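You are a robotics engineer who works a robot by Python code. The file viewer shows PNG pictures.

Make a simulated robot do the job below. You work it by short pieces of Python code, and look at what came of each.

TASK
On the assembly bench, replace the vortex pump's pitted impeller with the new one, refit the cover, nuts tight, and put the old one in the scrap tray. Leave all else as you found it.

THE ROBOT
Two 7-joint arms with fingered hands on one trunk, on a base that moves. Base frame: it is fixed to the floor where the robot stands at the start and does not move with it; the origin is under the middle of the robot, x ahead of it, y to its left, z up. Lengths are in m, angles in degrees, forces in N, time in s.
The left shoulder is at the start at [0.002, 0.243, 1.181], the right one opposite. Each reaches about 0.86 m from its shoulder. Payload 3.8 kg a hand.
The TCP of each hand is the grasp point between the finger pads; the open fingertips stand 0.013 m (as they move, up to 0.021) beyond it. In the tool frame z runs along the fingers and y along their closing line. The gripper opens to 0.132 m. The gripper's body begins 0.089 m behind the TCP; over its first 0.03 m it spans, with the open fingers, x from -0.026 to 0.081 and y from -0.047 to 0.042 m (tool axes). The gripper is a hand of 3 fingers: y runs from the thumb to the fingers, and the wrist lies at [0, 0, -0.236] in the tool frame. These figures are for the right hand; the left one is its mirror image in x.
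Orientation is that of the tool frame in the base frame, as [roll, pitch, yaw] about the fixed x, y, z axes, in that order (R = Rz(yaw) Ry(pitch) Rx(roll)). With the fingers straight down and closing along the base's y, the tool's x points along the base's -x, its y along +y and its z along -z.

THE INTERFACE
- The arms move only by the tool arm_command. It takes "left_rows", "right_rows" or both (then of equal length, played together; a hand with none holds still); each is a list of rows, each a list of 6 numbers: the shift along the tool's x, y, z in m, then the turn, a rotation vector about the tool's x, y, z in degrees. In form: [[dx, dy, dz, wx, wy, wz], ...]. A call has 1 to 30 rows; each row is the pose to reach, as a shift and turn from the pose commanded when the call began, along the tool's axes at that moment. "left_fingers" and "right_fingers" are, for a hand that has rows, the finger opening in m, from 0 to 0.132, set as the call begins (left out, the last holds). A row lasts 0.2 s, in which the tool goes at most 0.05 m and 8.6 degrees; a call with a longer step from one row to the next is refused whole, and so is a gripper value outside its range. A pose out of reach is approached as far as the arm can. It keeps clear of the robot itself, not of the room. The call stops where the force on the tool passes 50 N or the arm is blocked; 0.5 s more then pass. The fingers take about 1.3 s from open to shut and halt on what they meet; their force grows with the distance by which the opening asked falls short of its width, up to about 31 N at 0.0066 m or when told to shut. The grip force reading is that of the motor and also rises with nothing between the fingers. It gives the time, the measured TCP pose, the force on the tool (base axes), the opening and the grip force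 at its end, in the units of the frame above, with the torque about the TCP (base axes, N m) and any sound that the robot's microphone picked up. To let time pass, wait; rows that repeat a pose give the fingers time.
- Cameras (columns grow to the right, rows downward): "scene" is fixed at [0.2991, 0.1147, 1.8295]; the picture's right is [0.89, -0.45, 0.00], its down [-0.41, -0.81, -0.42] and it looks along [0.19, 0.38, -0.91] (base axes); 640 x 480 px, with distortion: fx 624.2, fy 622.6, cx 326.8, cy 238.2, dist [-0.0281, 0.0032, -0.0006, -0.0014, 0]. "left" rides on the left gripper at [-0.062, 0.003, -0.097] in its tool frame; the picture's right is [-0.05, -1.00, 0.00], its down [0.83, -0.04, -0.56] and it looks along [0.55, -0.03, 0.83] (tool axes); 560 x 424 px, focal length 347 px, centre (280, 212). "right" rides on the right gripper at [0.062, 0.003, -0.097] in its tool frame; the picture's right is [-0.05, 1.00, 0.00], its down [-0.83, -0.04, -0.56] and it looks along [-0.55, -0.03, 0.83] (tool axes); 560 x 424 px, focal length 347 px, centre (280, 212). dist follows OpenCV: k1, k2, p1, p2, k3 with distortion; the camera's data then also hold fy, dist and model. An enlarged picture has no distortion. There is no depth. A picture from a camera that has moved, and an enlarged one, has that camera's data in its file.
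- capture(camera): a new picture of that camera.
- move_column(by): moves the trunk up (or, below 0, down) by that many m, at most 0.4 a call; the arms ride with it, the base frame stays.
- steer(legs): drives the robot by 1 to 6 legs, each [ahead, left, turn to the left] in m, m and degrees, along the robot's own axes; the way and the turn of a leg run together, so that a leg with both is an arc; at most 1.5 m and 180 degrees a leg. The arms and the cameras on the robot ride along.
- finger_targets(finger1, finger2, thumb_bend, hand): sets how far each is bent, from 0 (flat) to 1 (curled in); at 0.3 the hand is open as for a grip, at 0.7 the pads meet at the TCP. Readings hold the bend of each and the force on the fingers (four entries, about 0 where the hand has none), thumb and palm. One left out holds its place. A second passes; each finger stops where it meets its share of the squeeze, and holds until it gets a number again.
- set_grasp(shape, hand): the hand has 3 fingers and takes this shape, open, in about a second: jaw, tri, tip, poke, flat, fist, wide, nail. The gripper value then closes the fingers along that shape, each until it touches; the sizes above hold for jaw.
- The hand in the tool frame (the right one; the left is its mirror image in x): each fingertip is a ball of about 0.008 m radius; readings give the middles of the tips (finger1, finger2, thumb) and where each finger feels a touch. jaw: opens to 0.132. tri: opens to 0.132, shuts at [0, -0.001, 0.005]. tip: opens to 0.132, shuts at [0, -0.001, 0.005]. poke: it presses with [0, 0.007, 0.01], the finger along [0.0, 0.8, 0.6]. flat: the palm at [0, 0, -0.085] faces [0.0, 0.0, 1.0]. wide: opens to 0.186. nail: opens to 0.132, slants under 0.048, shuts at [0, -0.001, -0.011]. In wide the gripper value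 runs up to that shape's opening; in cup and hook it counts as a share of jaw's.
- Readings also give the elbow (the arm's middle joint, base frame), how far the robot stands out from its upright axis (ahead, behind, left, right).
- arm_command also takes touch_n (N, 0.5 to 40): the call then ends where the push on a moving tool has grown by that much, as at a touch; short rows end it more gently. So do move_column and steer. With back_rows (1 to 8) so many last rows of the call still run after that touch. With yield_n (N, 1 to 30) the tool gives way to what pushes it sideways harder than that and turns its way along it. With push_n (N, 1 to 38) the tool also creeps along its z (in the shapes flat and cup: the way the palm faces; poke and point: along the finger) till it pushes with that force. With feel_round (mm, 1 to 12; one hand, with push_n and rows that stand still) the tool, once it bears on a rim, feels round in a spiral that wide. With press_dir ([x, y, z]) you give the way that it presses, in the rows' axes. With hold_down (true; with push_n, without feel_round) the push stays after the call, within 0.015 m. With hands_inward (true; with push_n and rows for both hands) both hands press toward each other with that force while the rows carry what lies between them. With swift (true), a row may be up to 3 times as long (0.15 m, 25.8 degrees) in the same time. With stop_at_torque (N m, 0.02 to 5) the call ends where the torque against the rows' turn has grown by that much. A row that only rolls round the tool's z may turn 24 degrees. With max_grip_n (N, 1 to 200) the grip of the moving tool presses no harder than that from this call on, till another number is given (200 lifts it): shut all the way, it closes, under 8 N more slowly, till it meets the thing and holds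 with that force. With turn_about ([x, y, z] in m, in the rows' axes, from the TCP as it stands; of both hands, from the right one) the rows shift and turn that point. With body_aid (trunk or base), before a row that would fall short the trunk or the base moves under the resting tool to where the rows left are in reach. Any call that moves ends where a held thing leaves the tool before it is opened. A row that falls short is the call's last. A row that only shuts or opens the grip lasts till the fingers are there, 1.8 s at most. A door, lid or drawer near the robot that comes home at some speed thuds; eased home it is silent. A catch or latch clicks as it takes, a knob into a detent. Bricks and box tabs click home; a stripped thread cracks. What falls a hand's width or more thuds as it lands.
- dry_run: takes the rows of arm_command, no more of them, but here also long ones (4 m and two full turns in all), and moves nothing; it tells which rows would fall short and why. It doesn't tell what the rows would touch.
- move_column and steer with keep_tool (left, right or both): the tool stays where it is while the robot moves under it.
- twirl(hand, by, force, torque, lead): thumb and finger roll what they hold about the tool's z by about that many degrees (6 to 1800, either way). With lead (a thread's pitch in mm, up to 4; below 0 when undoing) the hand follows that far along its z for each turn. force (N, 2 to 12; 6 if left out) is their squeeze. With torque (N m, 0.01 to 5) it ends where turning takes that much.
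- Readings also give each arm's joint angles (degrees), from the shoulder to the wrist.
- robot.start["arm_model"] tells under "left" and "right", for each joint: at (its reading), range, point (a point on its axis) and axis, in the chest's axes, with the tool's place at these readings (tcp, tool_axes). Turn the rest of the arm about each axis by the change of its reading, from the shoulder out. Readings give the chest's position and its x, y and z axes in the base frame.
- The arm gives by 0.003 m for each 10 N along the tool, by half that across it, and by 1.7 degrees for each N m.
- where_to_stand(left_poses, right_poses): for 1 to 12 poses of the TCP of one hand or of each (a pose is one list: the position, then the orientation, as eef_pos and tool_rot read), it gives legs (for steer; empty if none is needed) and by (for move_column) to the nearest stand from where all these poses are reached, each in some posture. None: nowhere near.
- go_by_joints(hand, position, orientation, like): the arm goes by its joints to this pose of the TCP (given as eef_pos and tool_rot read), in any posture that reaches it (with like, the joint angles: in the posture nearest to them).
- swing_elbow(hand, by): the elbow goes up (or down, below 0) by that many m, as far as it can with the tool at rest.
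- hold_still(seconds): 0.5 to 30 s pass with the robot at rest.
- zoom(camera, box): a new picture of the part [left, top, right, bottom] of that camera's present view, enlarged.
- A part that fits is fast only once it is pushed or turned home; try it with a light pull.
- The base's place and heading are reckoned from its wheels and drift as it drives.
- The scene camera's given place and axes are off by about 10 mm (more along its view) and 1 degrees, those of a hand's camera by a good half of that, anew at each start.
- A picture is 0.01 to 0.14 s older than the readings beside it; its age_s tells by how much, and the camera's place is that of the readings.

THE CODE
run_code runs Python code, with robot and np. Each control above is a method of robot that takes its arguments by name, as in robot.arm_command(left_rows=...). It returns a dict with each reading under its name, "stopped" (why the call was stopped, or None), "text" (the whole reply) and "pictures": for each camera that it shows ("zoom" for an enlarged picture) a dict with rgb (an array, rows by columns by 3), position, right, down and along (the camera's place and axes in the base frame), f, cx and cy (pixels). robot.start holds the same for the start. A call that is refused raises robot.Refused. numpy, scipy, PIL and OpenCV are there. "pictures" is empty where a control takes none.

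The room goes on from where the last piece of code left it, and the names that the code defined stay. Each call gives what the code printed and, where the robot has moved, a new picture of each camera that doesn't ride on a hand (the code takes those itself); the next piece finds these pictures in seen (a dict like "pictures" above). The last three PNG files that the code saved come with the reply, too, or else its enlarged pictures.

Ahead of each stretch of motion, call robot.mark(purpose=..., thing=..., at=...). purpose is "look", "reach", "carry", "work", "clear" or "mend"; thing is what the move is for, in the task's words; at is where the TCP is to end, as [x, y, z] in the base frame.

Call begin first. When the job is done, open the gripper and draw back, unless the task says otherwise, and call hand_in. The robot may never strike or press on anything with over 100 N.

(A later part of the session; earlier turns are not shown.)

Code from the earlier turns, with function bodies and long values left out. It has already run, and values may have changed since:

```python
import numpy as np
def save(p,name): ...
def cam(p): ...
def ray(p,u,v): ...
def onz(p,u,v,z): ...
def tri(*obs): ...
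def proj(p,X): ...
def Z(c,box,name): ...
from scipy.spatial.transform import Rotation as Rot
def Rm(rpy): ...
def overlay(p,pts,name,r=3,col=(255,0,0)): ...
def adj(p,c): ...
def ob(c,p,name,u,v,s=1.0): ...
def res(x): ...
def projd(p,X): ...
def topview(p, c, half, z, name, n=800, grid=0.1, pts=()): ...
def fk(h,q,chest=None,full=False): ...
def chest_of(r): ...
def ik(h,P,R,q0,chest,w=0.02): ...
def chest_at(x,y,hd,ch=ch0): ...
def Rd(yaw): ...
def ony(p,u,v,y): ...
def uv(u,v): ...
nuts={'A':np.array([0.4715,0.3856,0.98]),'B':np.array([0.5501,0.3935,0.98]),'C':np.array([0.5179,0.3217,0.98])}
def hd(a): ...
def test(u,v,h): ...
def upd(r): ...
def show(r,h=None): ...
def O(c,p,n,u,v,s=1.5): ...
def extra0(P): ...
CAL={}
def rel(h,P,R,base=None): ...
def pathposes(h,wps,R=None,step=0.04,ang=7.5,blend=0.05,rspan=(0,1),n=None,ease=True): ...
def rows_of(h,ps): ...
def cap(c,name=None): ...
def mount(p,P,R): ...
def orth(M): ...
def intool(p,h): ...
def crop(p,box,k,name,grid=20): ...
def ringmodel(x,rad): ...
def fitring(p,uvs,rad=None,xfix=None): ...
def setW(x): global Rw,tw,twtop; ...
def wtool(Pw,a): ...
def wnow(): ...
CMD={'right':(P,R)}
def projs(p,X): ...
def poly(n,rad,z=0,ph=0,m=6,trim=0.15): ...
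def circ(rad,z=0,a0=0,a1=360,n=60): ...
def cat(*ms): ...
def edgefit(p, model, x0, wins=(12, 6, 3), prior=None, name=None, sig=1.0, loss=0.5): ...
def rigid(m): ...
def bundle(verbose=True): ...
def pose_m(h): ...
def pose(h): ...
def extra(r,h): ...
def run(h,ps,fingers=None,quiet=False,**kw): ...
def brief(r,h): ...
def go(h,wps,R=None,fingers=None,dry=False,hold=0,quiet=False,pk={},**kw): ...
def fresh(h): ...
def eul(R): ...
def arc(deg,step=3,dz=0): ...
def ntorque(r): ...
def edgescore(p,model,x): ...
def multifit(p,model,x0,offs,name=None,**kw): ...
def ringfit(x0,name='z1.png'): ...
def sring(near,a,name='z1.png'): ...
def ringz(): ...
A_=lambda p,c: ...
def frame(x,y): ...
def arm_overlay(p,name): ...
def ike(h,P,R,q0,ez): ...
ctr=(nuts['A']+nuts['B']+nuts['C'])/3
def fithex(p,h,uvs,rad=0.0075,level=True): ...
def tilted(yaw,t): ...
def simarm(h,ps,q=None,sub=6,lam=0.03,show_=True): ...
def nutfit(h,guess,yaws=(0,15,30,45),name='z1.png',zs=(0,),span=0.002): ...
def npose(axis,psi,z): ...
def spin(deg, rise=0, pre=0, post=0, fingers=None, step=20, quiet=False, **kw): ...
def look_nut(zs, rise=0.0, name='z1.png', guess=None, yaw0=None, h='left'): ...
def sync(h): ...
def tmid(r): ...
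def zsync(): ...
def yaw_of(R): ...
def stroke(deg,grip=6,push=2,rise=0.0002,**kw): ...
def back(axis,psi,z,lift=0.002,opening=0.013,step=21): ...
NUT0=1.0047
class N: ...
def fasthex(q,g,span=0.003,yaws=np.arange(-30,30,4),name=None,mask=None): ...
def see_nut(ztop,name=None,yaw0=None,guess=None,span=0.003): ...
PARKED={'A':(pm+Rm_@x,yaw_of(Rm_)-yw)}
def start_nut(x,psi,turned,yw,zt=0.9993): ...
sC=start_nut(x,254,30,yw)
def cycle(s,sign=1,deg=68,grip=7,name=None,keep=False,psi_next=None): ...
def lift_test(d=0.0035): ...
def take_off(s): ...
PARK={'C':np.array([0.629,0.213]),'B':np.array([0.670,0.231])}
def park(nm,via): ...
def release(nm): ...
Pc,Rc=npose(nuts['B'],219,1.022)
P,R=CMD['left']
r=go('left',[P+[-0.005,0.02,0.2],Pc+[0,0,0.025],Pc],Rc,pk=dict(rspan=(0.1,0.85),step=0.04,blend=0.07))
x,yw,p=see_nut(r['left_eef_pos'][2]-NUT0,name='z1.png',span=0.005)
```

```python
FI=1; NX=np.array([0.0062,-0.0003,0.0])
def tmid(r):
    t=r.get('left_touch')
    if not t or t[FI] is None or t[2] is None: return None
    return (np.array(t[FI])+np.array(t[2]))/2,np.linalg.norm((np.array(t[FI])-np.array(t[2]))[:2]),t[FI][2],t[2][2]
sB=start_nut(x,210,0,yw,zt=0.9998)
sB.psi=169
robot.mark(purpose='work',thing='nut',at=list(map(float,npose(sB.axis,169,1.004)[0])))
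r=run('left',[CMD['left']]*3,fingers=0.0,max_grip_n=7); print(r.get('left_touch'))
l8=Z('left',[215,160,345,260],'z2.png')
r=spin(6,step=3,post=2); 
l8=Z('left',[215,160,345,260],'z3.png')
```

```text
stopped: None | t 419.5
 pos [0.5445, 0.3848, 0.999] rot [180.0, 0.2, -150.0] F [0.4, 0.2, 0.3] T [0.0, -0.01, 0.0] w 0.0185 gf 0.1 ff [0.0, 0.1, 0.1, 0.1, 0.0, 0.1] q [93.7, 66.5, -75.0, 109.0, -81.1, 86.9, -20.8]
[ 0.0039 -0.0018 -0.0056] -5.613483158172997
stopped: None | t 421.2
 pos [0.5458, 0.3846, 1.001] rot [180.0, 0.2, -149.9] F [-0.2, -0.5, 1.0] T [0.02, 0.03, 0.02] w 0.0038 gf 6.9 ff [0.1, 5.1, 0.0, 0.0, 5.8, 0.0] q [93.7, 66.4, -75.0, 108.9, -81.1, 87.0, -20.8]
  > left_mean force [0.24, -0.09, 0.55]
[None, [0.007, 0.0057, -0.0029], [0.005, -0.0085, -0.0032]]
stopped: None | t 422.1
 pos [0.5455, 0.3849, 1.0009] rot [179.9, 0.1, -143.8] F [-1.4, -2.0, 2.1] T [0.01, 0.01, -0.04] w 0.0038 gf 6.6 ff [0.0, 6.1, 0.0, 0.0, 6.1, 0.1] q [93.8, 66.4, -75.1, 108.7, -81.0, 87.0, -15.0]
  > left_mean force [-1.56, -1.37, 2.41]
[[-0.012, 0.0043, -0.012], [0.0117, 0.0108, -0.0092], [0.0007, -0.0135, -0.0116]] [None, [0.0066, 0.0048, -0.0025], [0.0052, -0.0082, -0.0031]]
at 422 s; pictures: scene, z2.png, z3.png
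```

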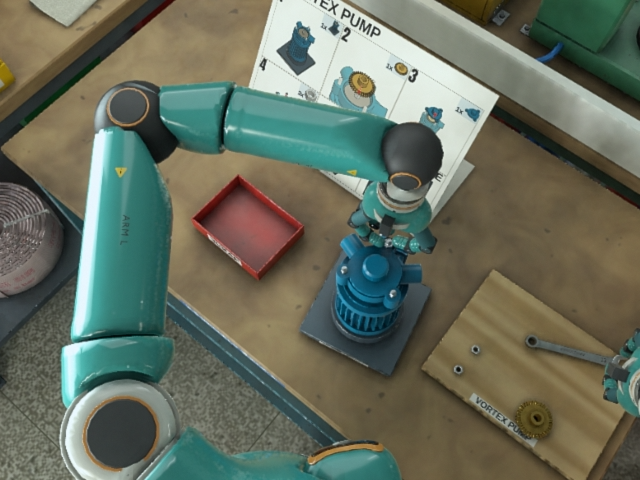

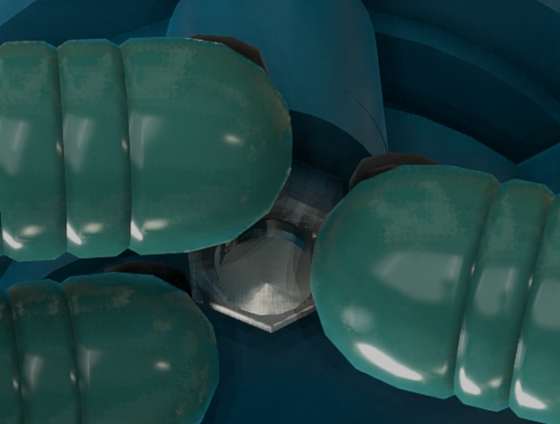

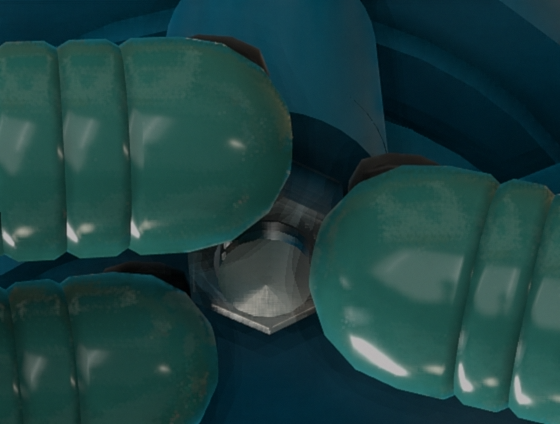

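```python
sB.turned=-33+0; sB.yw=-5.6+0   # the first stroke is a short one
sB.turned=27-60+8; sB.rise=-0.0001; sB.zt=0.9995; sB.yw=-5.6-8
for k in range(7):
    if not cycle(sB,name='z1.png'): break
```

```text
t423 z1.0010 F[-2.1, -1.4, 3.5] T0.00 ff0.0/5.9 mid(5.5,-1.3) zt -2.5/-4.2 | back z1.0019 F0.8 nut(7.3,-0.9) yaw -11 turned 33
t428 z1.0011 F[-1.6, 0.5, 5.5] T-0.01 ff0.1/6.7 mid(5.8,-1.7) zt -3.2/-2.9 | back z0.9996 F0.1 nut(6.8,-0.2) yaw -11 turned 93
t433 z0.9990 F[1.2, 0.0, 1.2] T0.04 ff0.0/6.3 mid(6.0,-1.1) zt -4.8/-3.1 | back z1.0004 F0.1 nut(6.0,-0.7) yaw -9 turned 151
t438 z1.0015 F[-0.7, -2.7, 0.1] T-0.02 ff0.0/5.3 mid(6.0,-1.0) zt -3.3/-3.7 | back z1.0005 F0.3 nut(6.4,-0.1) yaw -10 turned 212
t442 z1.0013 F[2.0, -2.4, 2.0] T0.02 ff0.0/7.3 mid(5.5,-0.3) zt -3.1/-2.2 | back z1.0016 F0.0 nut(6.0,-0.0) yaw -13 turned 274
t447 z1.0015 F[-0.8, -2.6, 2.5] T-0.03 ff0.0/5.9 mid(5.5,-2.2) zt -2.5/-3.0 | back z1.0002 F0.8 nut(6.6,-0.0) yaw -10 turned 331
t451 z0.9996 F[-1.0, -1.4, 3.9] T-0.01 ff0.0/6.8 mid(6.3,-0.5) zt -4.1/-3.7 | back z1.0014 F-0.6 nut(6.9,-0.2) yaw -15 turned 397
at 454 s; pictures: scene, z1.png
```

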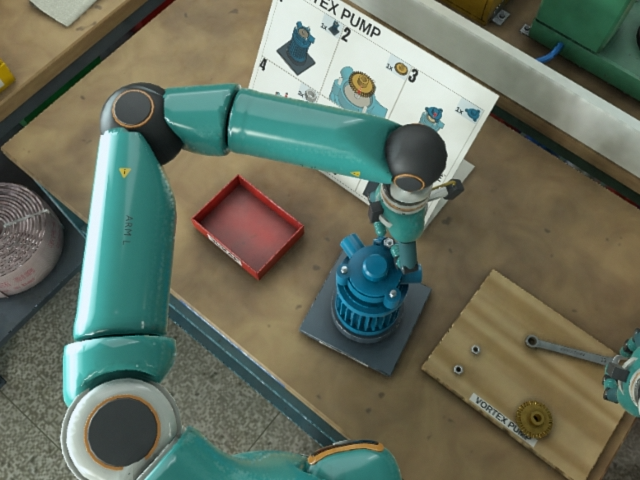

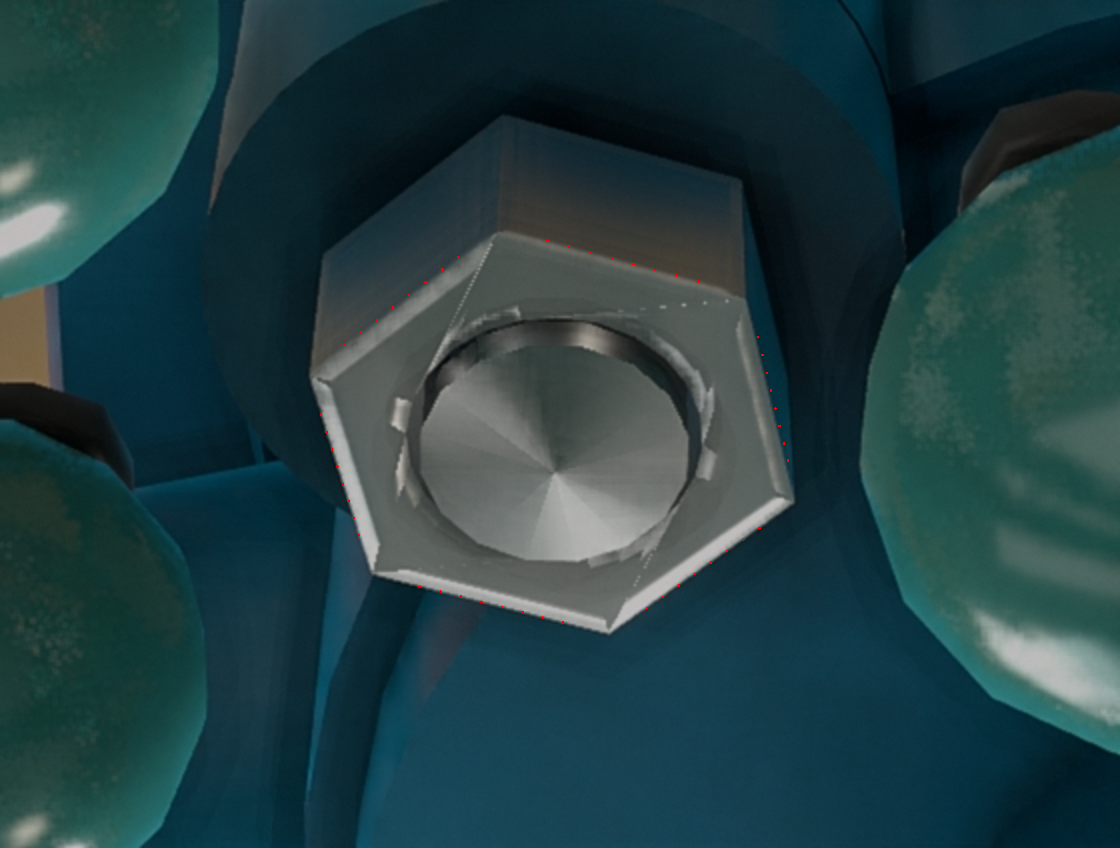

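```python
for k in range(19):
    ok=cycle(sB,name='z1.png',deg=66)
    if not ok: break
```

```text
t456 z1.0011 F[-1.1, -0.2, 3.2] T-0.01 ff0.1/5.4 mid(6.5,-1.6) zt -5.0/-3.8 | back z1.0004 F-0.9 nut(5.5,-1.4) yaw -9 turned 451
t461 z1.0019 F[1.2, -3.2, 1.2] T0.02 ff0.0/7.6 mid(5.2,-1.8) zt -3.4/-4.6 | back z1.0017 F0.9 nut(6.0,-0.6) yaw -8 turned 509
t466 z1.0031 F[0.9, -2.8, 3.8] T0.01 ff0.1/7.6 mid(6.0,-0.9) zt -3.4/-3.4 | back z1.0015 F0.0 nut(6.8,-0.3) yaw -11 turned 572
t470 z1.0017 F[1.1, -3.4, 0.3] T0.01 ff0.1/6.6 mid(5.4,-2.1) zt -2.5/-3.1 | back z1.0016 F-0.2 nut(6.1,-0.1) yaw -13 turned 635
t475 z1.0027 F[-0.9, -1.7, 3.0] T0.03 ff0.0/5.8 mid(6.2,-1.5) zt -4.4/-3.3 | back z1.0010 F0.6 nut(5.5,0.1) yaw -12 turned 693
t479 z1.0015 F[-0.2, -2.7, 2.8] T0.01 ff0.1/6.8 mid(4.9,-1.4) zt -3.9/-4.7 | back z1.0020 F-0.1 nut(6.6,-0.1) yaw -13 turned 754
t484 z1.0025 F[-0.3, -0.8, -0.1] T0.00 ff0.1/4.8 mid(5.9,-1.1) zt -3.5/-4.0 | back z1.0034 F-0.2 nut(6.7,0.6) yaw -12 turned 814
t489 z1.0047 F[1.4, -4.1, 0.1] T-0.01 ff0.0/6.8 mid(6.2,-1.6) zt -2.7/-3.2 | back z1.0025 F0.1 nut(6.1,-0.5) yaw -8 turned 869
t494 z1.0034 F[2.0, -2.0, 1.2] T0.00 ff0.1/7.1 mid(6.2,-1.7) zt -4.7/-4.1 | back z1.0016 F0.4 nut(4.8,-0.9) yaw -9 turned 931
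t498 z1.0027 F[-0.5, -2.8, 2.6] T0.01 ff0.0/6.7 mid(5.2,-1.3) zt -3.8/-4.5 | back z1.0025 F-0.2 nut(6.0,-0.5) yaw -10 turned 992
t504 z1.0042 F[-1.1, -2.5, 2.1] T0.00 ff0.0/6.3 mid(6.2,-1.7) zt -3.0/-2.8 | back z1.0035 F-0.3 nut(6.3,-0.6) yaw -10 turned 1052
t508 z1.0052 F[-0.5, -2.1, 0.8] T0.02 ff0.1/6.1 mid(5.7,-1.3) zt -2.4/-3.1 | back z1.0050 F0.3 nut(6.3,-0.3) yaw -9 turned 1111
t513 z1.0042 F[0.5, -3.5, 1.9] T0.00 ff0.0/7.1 mid(5.8,-1.4) zt -3.0/-2.8 | back z1.0040 F-0.7 nut(6.1,0.5) yaw -9 turned 1171
t518 z1.0035 F[2.4, -4.0, 2.4] T0.00 ff0.1/7.6 mid(5.5,0.1) zt -4.5/-3.7 | back z1.0033 F0.4 nut(6.3,-0.5) yaw -15 turned 1236
t522 z1.0047 F[-1.9, -1.7, 2.1] T-0.01 ff0.0/6.2 mid(6.7,-1.0) zt -4.2/-4.5 | back z1.0021 F0.6 nut(6.2,-0.4) yaw -11 turned 1293
t527 z1.0036 F[-1.1, -1.4, 0.6] T-0.03 ff0.0/5.5 mid(6.5,-1.0) zt -3.8/-3.5 | back z1.0040 F0.1 nut(7.1,-0.4) yaw -8 turned 1349
t531 z1.0043 F[0.1, -1.1, 3.0] T0.03 ff0.0/7.1 mid(6.5,-1.4) zt -2.7/-3.3 | back z1.0047 F0.0 nut(6.2,-1.2) yaw -14 turned 1416
t536 z1.0048 F[1.4, -3.9, -0.1] T0.00 ff0.1/6.6 mid(6.2,-1.5) zt -3.1/-3.3 | back z1.0047 F-0.2 nut(5.2,0.5) yaw -21 turned 1482
t541 z1.0049 F[0.8, -3.5, 0.4] T0.02 ff0.1/6.1 mid(5.5,-1.3) zt -3.6/-2.7 | back z1.0051 F-1.0 nut(5.7,0.0) yaw -23 turned 1544
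at 543 s; pictures: scene, z1.png
```

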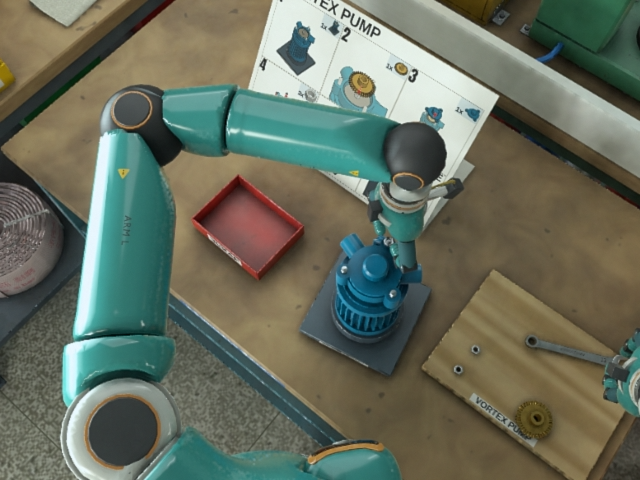

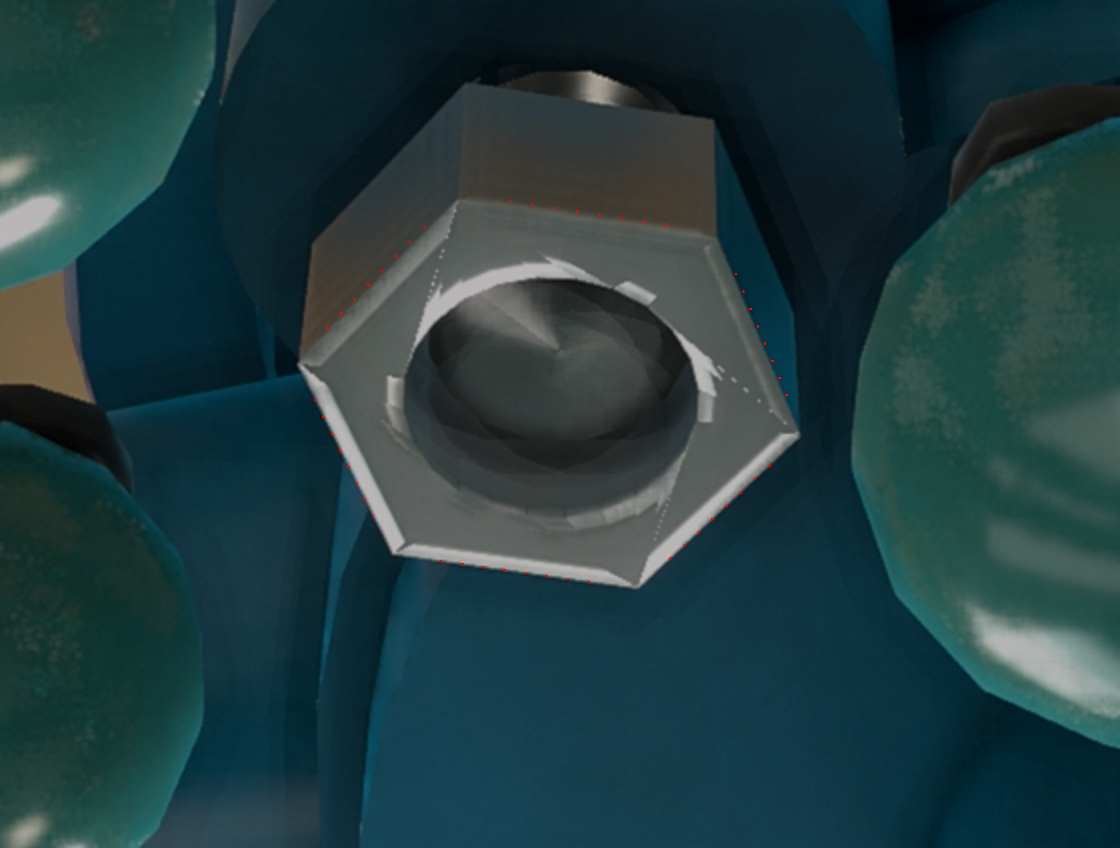

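```python
r=run('left',[npose(sB.axis,175,sB.z-0.0005),npose(sB.axis,181,sB.z-0.001)],quiet=True)
r=run('left',[CMD['left']]*4,fingers=0.0,max_grip_n=6,quiet=True); print(r['left_eef_pos'],r.get('left_touch'))
r=spin(24,rise=0.0038,step=7,post=2)
l8=Z('left',[215,160,345,260],'z2.png')
```

```text
[0.5473, 0.383, 1.0056] [None, [0.0071, 0.0053, -0.0028], [0.0046, -0.0076, -0.0032]]
stopped: None | t 546.9
 pos [0.5474, 0.3864, 1.0085] rot [179.8, 0.2, -154.7] F [-1.6, -0.2, 0.1] T [0.0, 0.0, 0.04] w 0.0036 gf 3.0 ff [0.1, 2.0, 0.0, 0.0, 2.2, 0.1] q [93.5, 66.2, -73.1, 108.1, -80.7, 88.7, -26.0]
  > left_mean force [-0.22, -0.3, 0.11]
[[-0.0118, 0.0069, -0.011], [0.0121, 0.0103, -0.0093], [0.0002, -0.0143, -0.0122]] [None, [0.0073, 0.0044, -0.0034], [0.0051, -0.008, -0.0025]]
at 547 s; pictures: scene, z2.png
```

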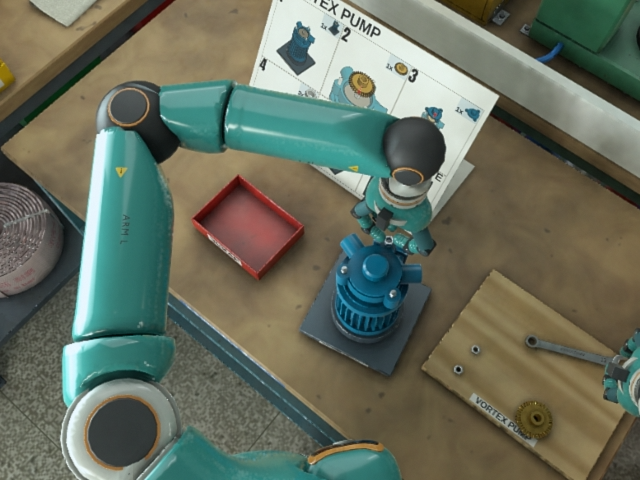

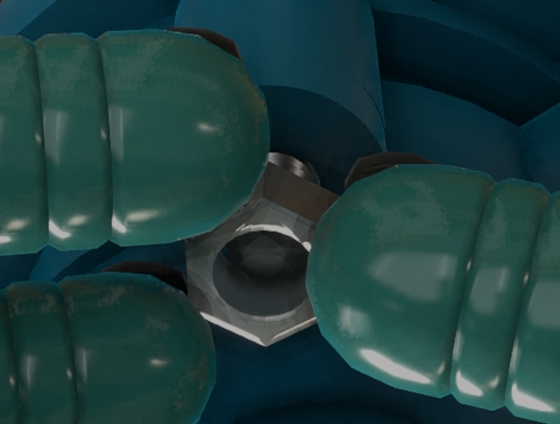

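```python
PARK['B']=np.array([0.666,0.231])
r=park('B',[0.635,0.27,1.03])
```

```text
stopped: None | t 550.1
 pos [0.6709, 0.2325, 0.8215] rot [-179.9, -0.2, -160.3] F [-0.1, 0.4, -0.2] T [0.0, 0.01, 0.01] w 0.0036 gf 3.3 ff [0.0, 2.9, 0.1, 0.0, 2.8, 0.0] q [86.9, 25.1, -84.0, 73.4, -94.9, 75.3, -27.4]
[None, [0.0074, 0.004, -0.003], [0.0047, -0.0084, -0.002]] [0.4413, 0.411, 1.1341]
stopped: stopped in row 5 (left hand): the force on the tool changed by as much as was asked; the commanded pose now lies on the row's line, as far along as the tool got | t 551.6
 pos [0.6705, 0.2321, 0.8135] rot [-179.8, -0.1, -160.1] F [-0.1, -0.7, 0.1] T [0.02, 0.02, -0.01] w 0.0041 gf 3.4 ff [0.1, 3.2, 0.0, 0.0, 3.3, 0.1] q [86.2, 24.5, -84.4, 72.3, -95.3, 74.7, -27.8]
[None, [0.0078, 0.0044, -0.004], [0.0041, -0.0077, -0.0035]]
at 552 s; pictures: scene, z1.png, z2.png
```

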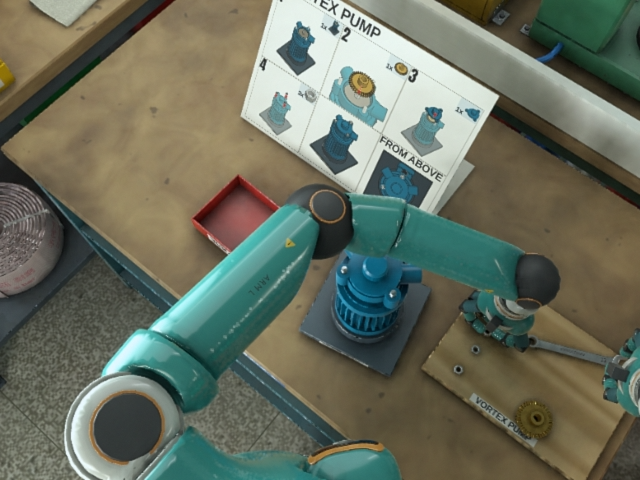

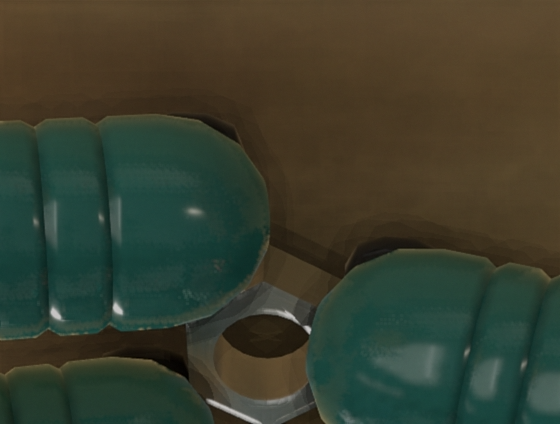

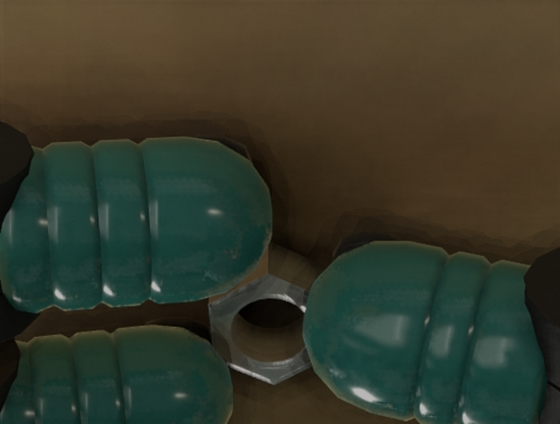

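```python
release('B')
sync('left'); P,R=CMD['left']; WAIT=np.array([0.425,0.515,1.085])
robot.mark(purpose='clear',thing='nut',at=list(map(float,WAIT)))
r=go('left',[P+[-0.01,0.02,0.23],[0.53,0.38,1.10],WAIT],Rd(290),fingers=0.05,pk=dict(rspan=(0.15,1),step=0.042,blend=0.08))
l9=cap('left','l.png')
sync('right'); ps=pathposes('right',[[0.68,0.2,1.07],[ctr[0],ctr[1],1.085]],Rd(245.4),step=0.04,blend=0.08); simarm('right',ps[1::2]); print(robot.dry_run(right_rows=rows_of('right',ps))['text'])
```

```text
[ 0.0062 -0.0004  0.0293] -5.589339927633834 (array([0.6646, 0.2287, 0.8156]), np.float64(-154.51066007236616))
stopped: None | t 557.7
 pos [0.4267, 0.5146, 1.0841] rot [179.9, 0.2, -69.7] F [0.5, 0.8, -0.2] T [-0.03, 0.02, -0.01] w 0.0498 gf 0.1 ff [0.0, 0.0, 0.0, 0.0, 0.1, 0.1] q [93.7, 96.1, -69.9, 113.2, -70.9, 94.6, 36.4]
[ 126.   55. -119.  112.   85.  -48. -106.] elbow [ 0.624 -0.183  1.363] err 0.0
[ 130.   47. -113.  105.  100.  -56. -100.] elbow [ 0.61  -0.138  1.383] err 0.0
[ 133.   38. -108.   96.  112.  -64.  -91.] elbow [ 0.592 -0.087  1.394] err 0.0
[ 134.   28. -105.   86.  121.  -69.  -80.] elbow [ 0.569 -0.034  1.392] err 0.0
[ 135.   18. -102.   74.  129.  -74.  -70.] elbow [0.541 0.016 1.38 ] err 0.0
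[ 136.    9. -101.   63.  135.  -78.  -62.] elbow [0.513 0.054 1.364] err 0.0
every row is in reach
right fingertips at the last pose, as now bent (base frame): [[0.49, 0.352, 1.084], [0.499, 0.375, 1.083], [0.521, 0.351, 1.085]]
at 558 s; pictures: scene, z2.png, l.png
```

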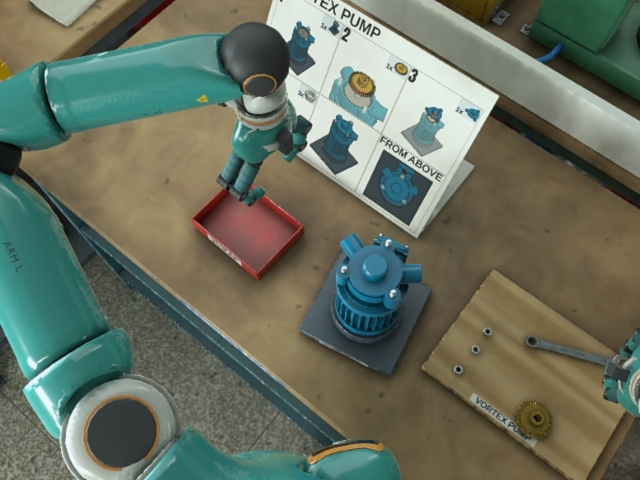

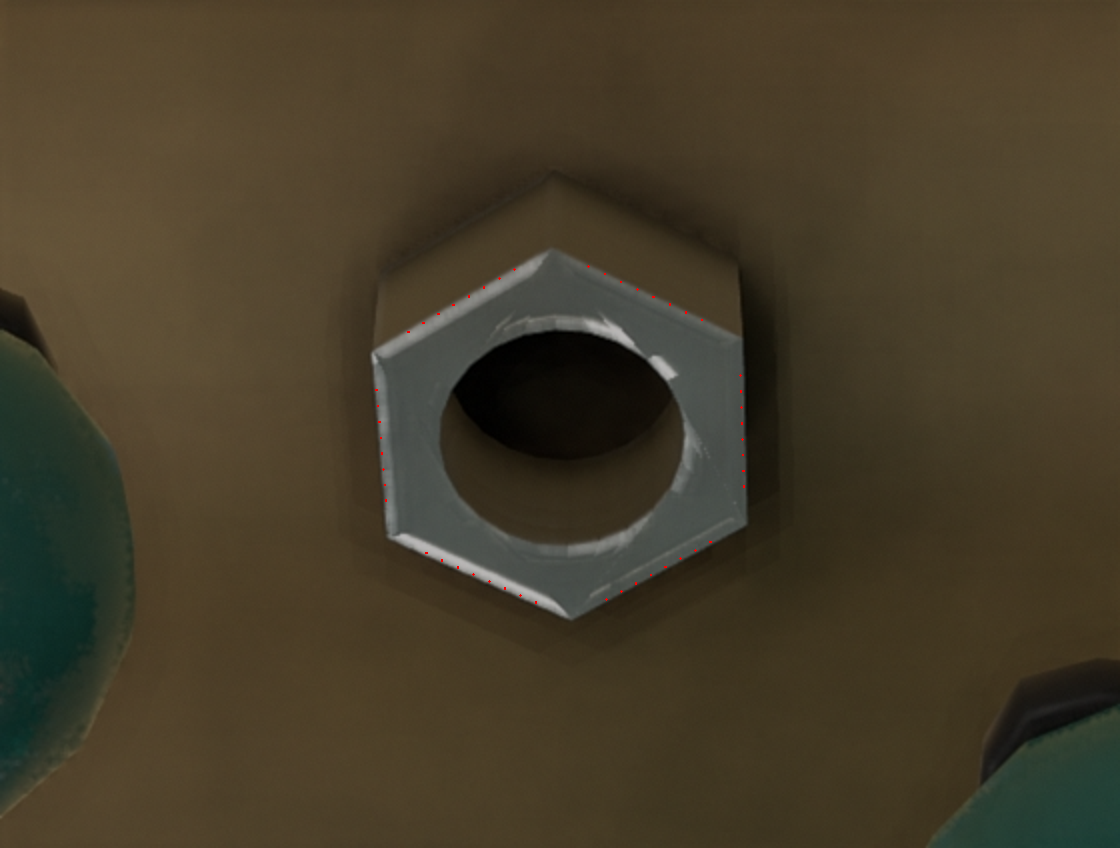

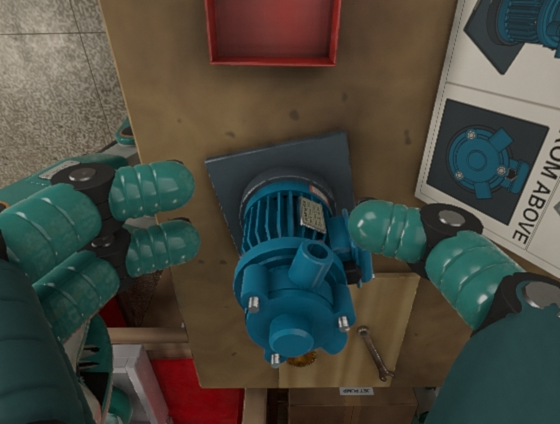

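```python
print(CAL, ctr, nuts)
s0=cap('scene','s0.png'); l0=cap('left','l0.png')
```

```text
{'s': array([ 0.0032,  0.0038,  0.005 , -0.0236,  0.0048,  0.0005]), 'l': array([ 0.002 ,  0.0015, -0.0057,  0.0015, -0.0038, -0.0006]), 'r': array([ 0.0006, -0.0005, -0.0014, -0.0039,  0.0028,  0.0114]), 'o': array([0.0018, 0.0008, 0.0027])} [0.5071 0.3571 1.0047] {'A': array([0.4672, 0.3753, 1.0047]), 'B': array([0.5428, 0.3825, 1.0047]), 'C': array([0.5113, 0.3135, 1.0047])}
at 558 s; pictures: s0.png, l0.png
```

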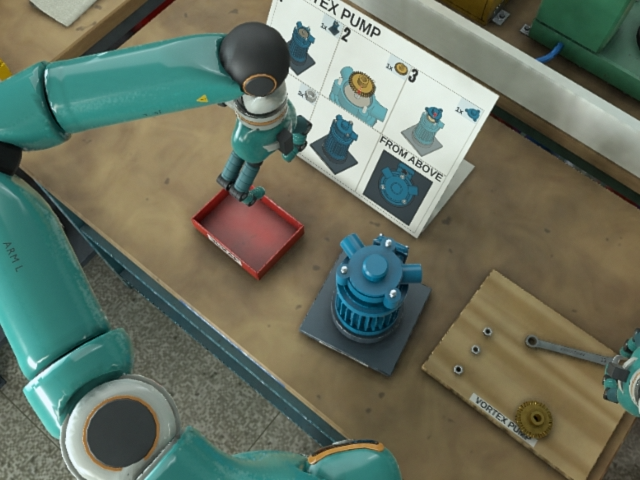

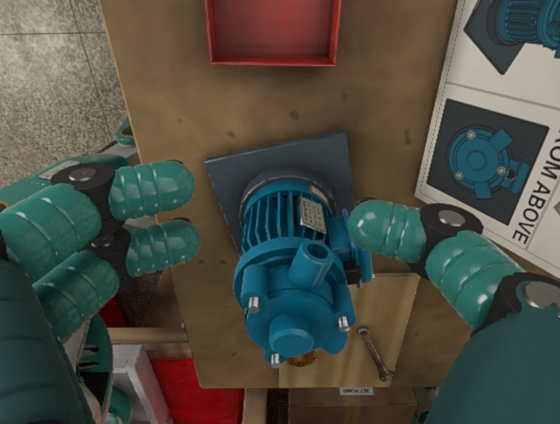

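```python
cov_s0=Z('scene',[320,220,440,310],'z1.png'); cov_l0=Z('left',[225,260,375,374],'z2.png'); card=Z('scene',[270,10,500,182],'z3.png')
```

```text
at 558 s; pictures: z1.png, z2.png, z3.png
```

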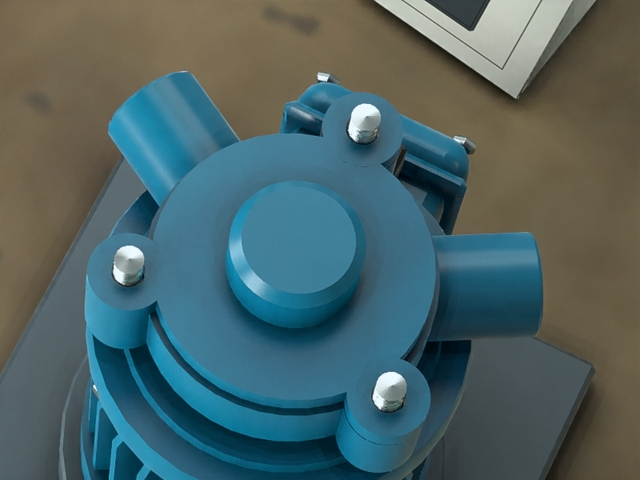

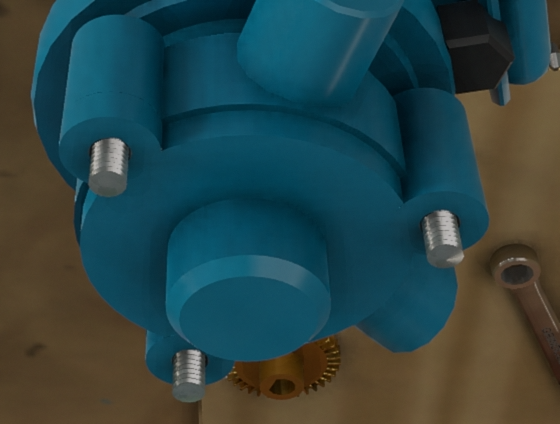

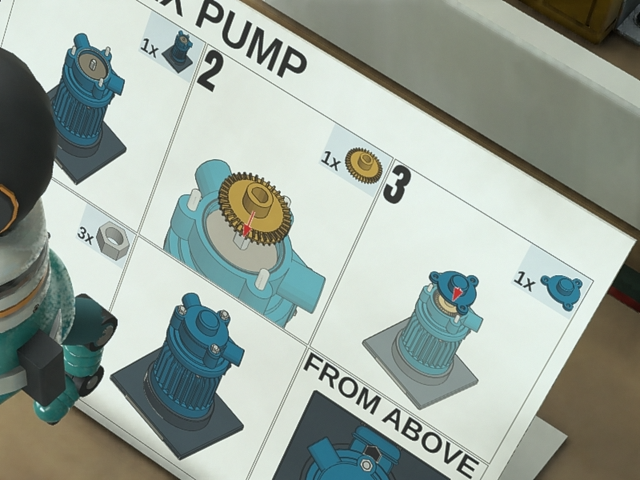

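```python
imp_s0=Z('scene',[494,390,574,450],'z1.png'); topview(A_(imp_s0,'s'),[0.656,0.075],0.04,0.827,'z2.png',grid=0.02)
r0=cap('right','r0.png')
```

```text
at 558 s; pictures: z1.png, z2.png, r0.png
```

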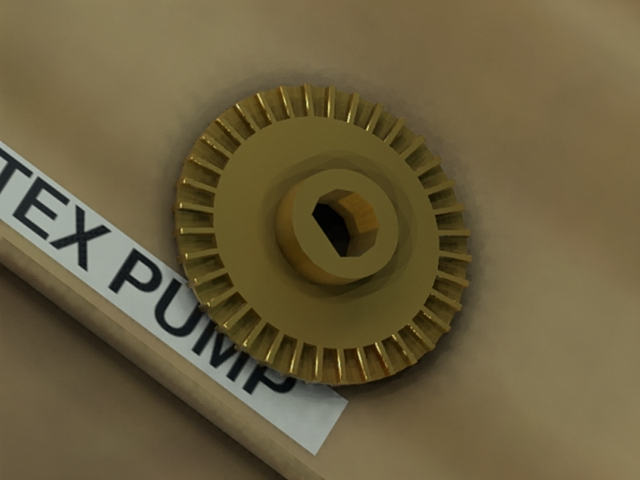

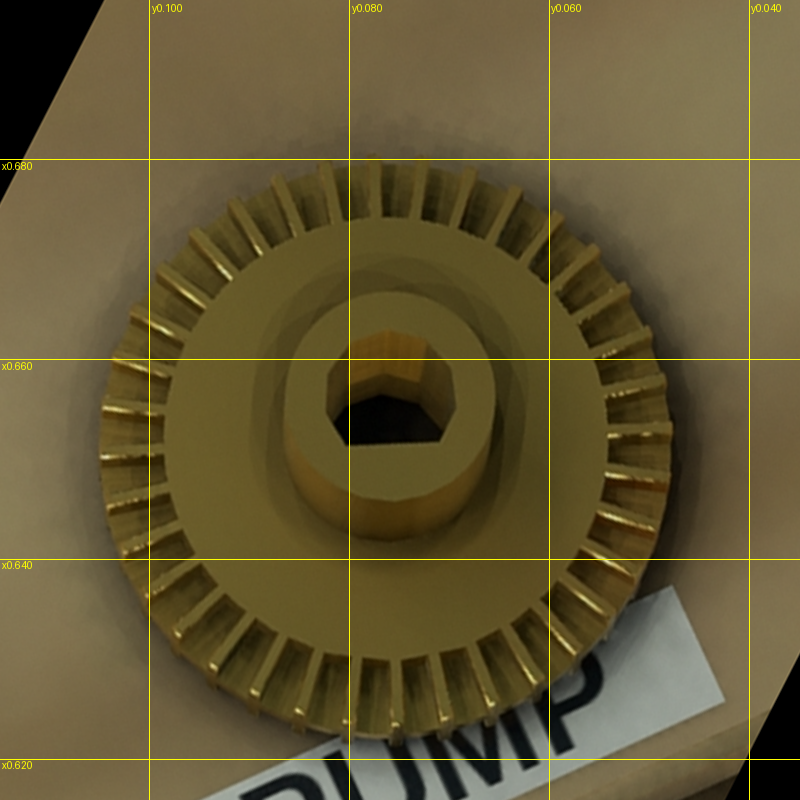

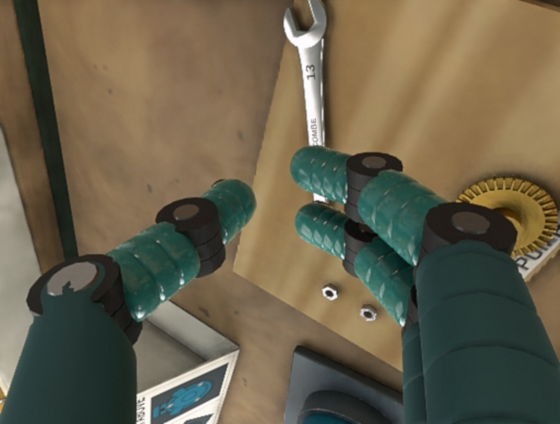

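```python
print(len(ps),ps[0][0],ps[-1][0],yaw_of(ps[-1][1]))
print(robot.dry_run(right_rows=rows_of('right',ps))['text'])
robot.mark(purpose='reach',thing='cover',at=[0.507,0.357,1.0145])
r=run('right',ps,fingers=0.056); print(r['right_elbow'],r['right_fingertips'])
r1=cap('right','r1.png'); l1_=cap('left','l1.png')
```

```text
13 [0.755  0.0955 0.9679] [0.5071 0.3571 1.085 ] -114.6
every row is in reach
right fingertips at the last pose, as now bent (base frame): [[0.49, 0.352, 1.084], [0.499, 0.375, 1.083], [0.521, 0.351, 1.085]]
stopped: None | t 561.3
 pos [0.5062, 0.3586, 1.0873] rot [180.0, -0.3, -114.5] F [0.0, 0.2, -0.6] T [-0.02, -0.03, 0.03] w 0.0556 gf 0.2 ff [0.0, 0.1, 0.0, 0.0, 0.0, 0.1] q [135.6, 7.4, -99.3, 60.3, 135.1, -79.5, -60.7]
[0.5102, 0.0597, 1.3573] [[0.0118, 0.0359, 0.0048], [-0.0126, 0.036, 0.0053], [0.0001, -0.0364, 0.0042]]
at 561 s; pictures: scene, r1.png, l1.png
```

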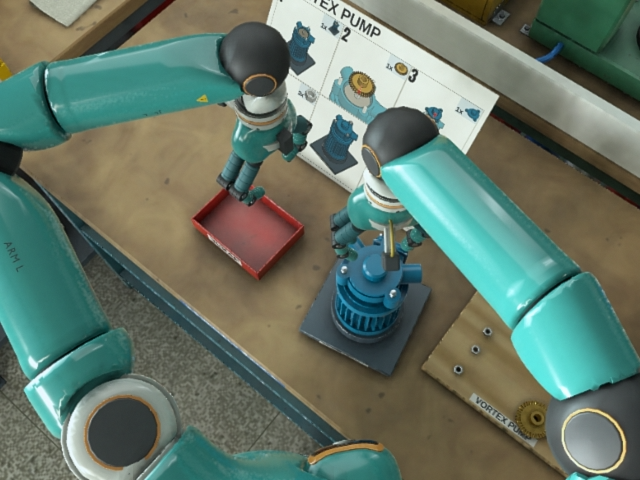

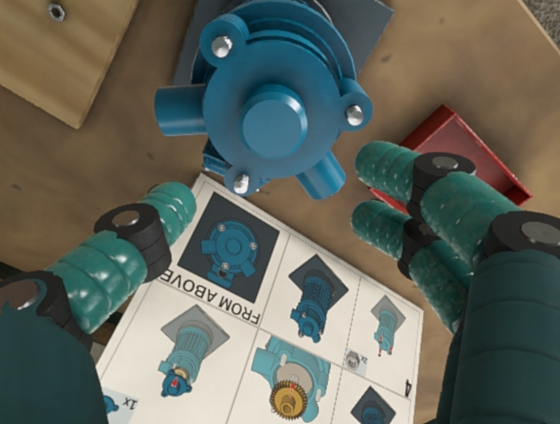

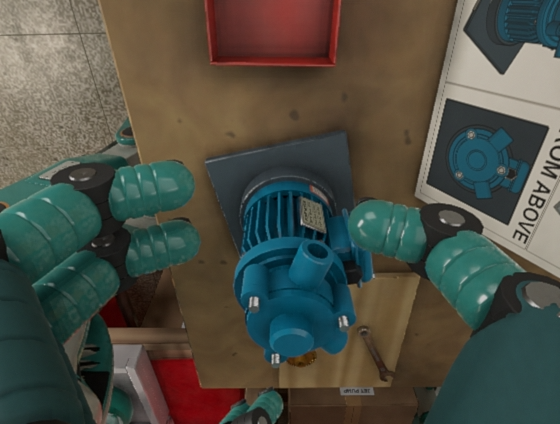

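```python
rz=Z('right',[180,0,400,200],'z1.png')
q=A_(rz,'r')
ang={k:np.degrees(np.arctan2(*(v-ctr)[1::-1])) for k,v in nuts.items()}; print(ang,{k:np.linalg.norm((v-ctr)[:2]) for k,v in nuts.items()})
def cover_model(x,parts=('disc','ears','boss')):
    # x: cx,cy,cz(top of disc),yaw(rad, of stud A), Rdisc, Rear, Rbolt, Rboss_top, hboss
    ms=[]
    for k in range(3):
        a=np.degrees(x[3])+120*k
        if 'disc' in parts: ms.append(circ(x[4],0,a+20,a+100,14))
        if 'ears' in parts:
            P,T=circ(x[5],0,a-100,a+100,12); ms.append((P+x[6]*hd(a),T))
    if 'boss' in parts: ms.append(circ(x[7],x[8],0,360,24))
    P,T=cat(*ms); return P+x[:3],T
x0=np.array([ctr[0],ctr[1],0.999,np.radians(155.5),0.038,0.0107,0.0438,0.0152,0.017])
pr=lambda x:np.array([(x[6]-0.0438)*2e4,(x[8]-0.017)*500])
xc,e=edgefit(q,cover_model,x0,wins=(10,5,3),prior=pr,name='z2.png'); print(xc,np.degrees(xc[3]),e)
print(fresh('right')[0])
```

```text
{'A': np.float64(155.4602730763024), 'B': np.float64(35.47508131760583), 'C': np.float64(-84.49703951236245)} {'A': np.float64(0.04382993718174007), 'B': np.float64(0.0437987725575577), 'C': np.float64(0.04382416962652795)}
[0.5086 0.3573 0.9972 2.7175 0.038  0.011  0.0438 0.0149 0.0187] 155.70038131336085 0.24809335766659565
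[0.5062 0.3586 1.0868]
at 561 s; pictures: z1.png, z2.png
```

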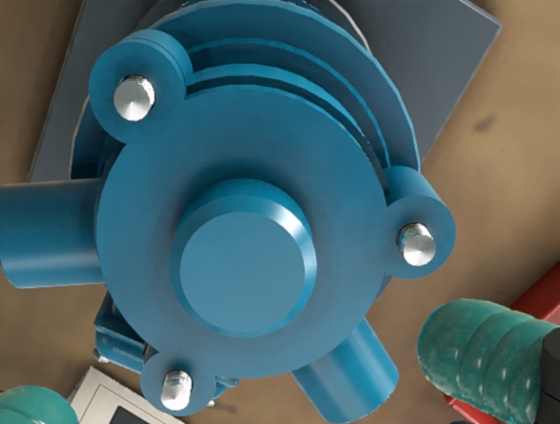

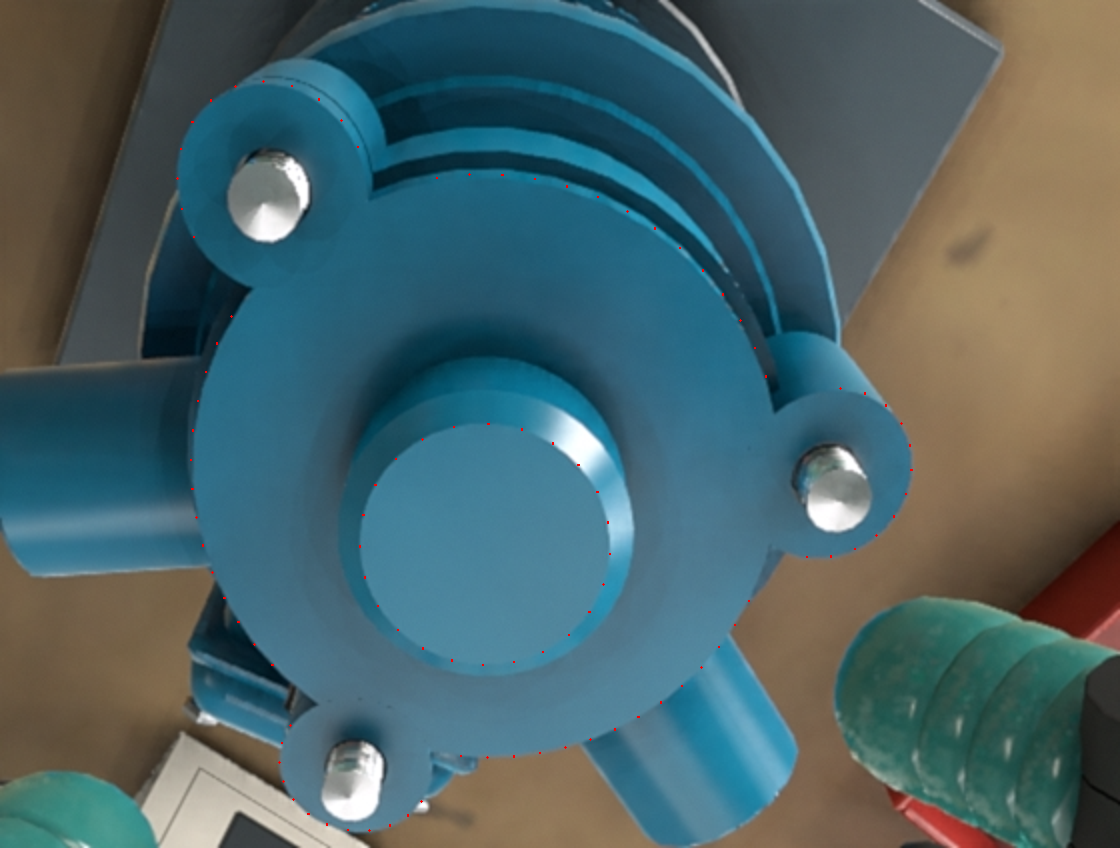

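```python
COVM=xc.copy()
pm,Rm_=pose_m('right'); P,R=CMD['right']
tgt=np.array([0.5084,0.3572,1.0135])-0.0013*hd(155.4)
r=go('right',[P+(tgt-pm)*[1,1,0.5],P+(tgt-pm)],Rd(245.6),fingers=0.052,pk=dict(step=0.018,blend=0.02)); print(r['right_fingertips'],tgt)
r2=cap('right','r1.png'); Z('left',[200,240,400,391],'z1.png')
```

```text
stopped: None | t 563.2
 pos [0.5109, 0.3574, 1.0134] rot [179.9, -0.3, -114.5] F [-0.7, -0.1, 1.0] T [0.0, 0.0, 0.01] w 0.052 gf 0.0 ff [0.1, 0.1, 0.0, 0.1, 0.0, 0.0] q [130.9, 5.4, -104.1, 64.7, 133.0, -70.7, -59.3]
[[0.0125, 0.0342, 0.0048], [-0.0117, 0.0344, 0.0047], [0.0003, -0.0343, 0.0041]] [0.5096 0.3567 1.0135]
at 563 s; pictures: scene, r1.png, z1.png
```

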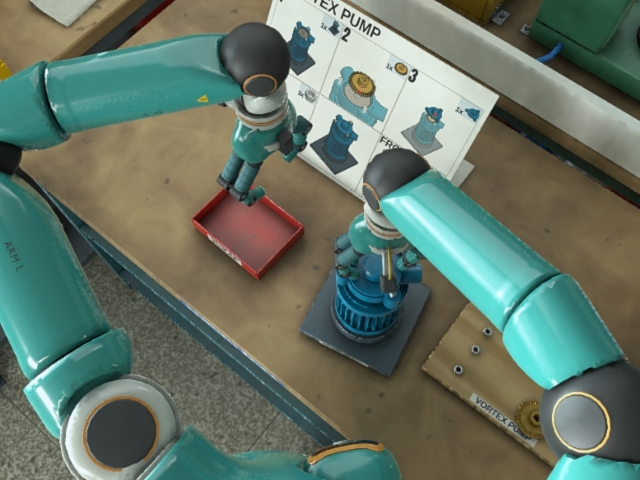

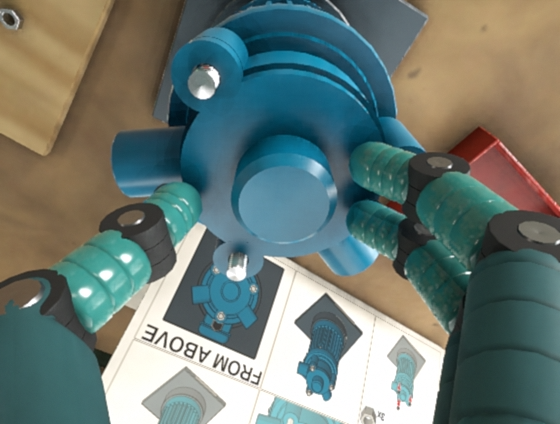

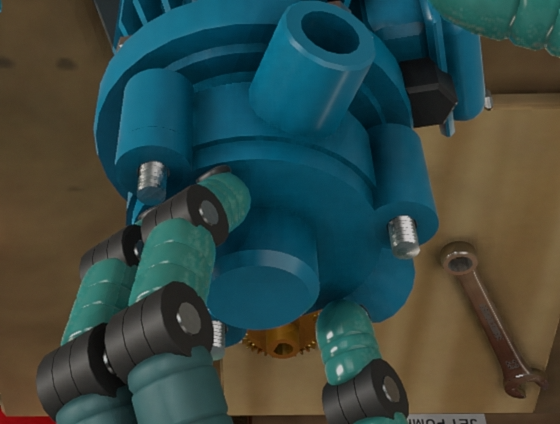

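```python
def covtool_model(x):
    # tool frame (z down): x = centre of disc top (3), rotvec (3); stud A along +y
    ms=[]
    for k,(a0,a1) in enumerate([(-12,25),(10,70),(165,190),(240,290)]): pass
    P,T=COVT; R=Rot.from_rotvec(x[3:6]).as_matrix(); return x[:3]+P@R.T,T@R.T
def earpts(a,a0,a1,n=10):
    P,T=circ(0.011,0,a+a0,a+a1,n); return P+0.0438*hd(a),T
COVT=cat(circ(0.0149,-0.0187,0,360,30),circ(0.038,0,-10,60,14),circ(0.038,0,-100,-50,10),circ(0.038,0,135,185,10),earpts(-30,-100,100,16),earpts(210,-90,90,10))
def see_cover(x0,name=None,wins=(10,5,3),tilt=2e2):
    p=robot.zoom(camera='right',box=[120,20,460,277.4])['pictures']['zoom']
    x,e=edgefit(intool(p,'right'),covtool_model,x0,wins=wins,prior=lambda x:np.array([x[3]*tilt,x[4]*tilt]),name=name); return x,e,p
pm,Rm_=pose_m('right'); g=Rm_.T@(COVM[:3]-pm); print(g)
x,e,p=see_cover(np.r_[g,0,0,0],'z2.png'); print(x[:3],np.degrees(x[3:]),e, pm+Rm_@x[:3])
```

```text
[0.0009 0.002  0.0162]
[0.0008 0.002  0.0162] [-0.0916 -0.252  -0.5826] 0.2751199311710625 [0.5087 0.3574 0.9972]
at 563 s; pictures: z2.png
```

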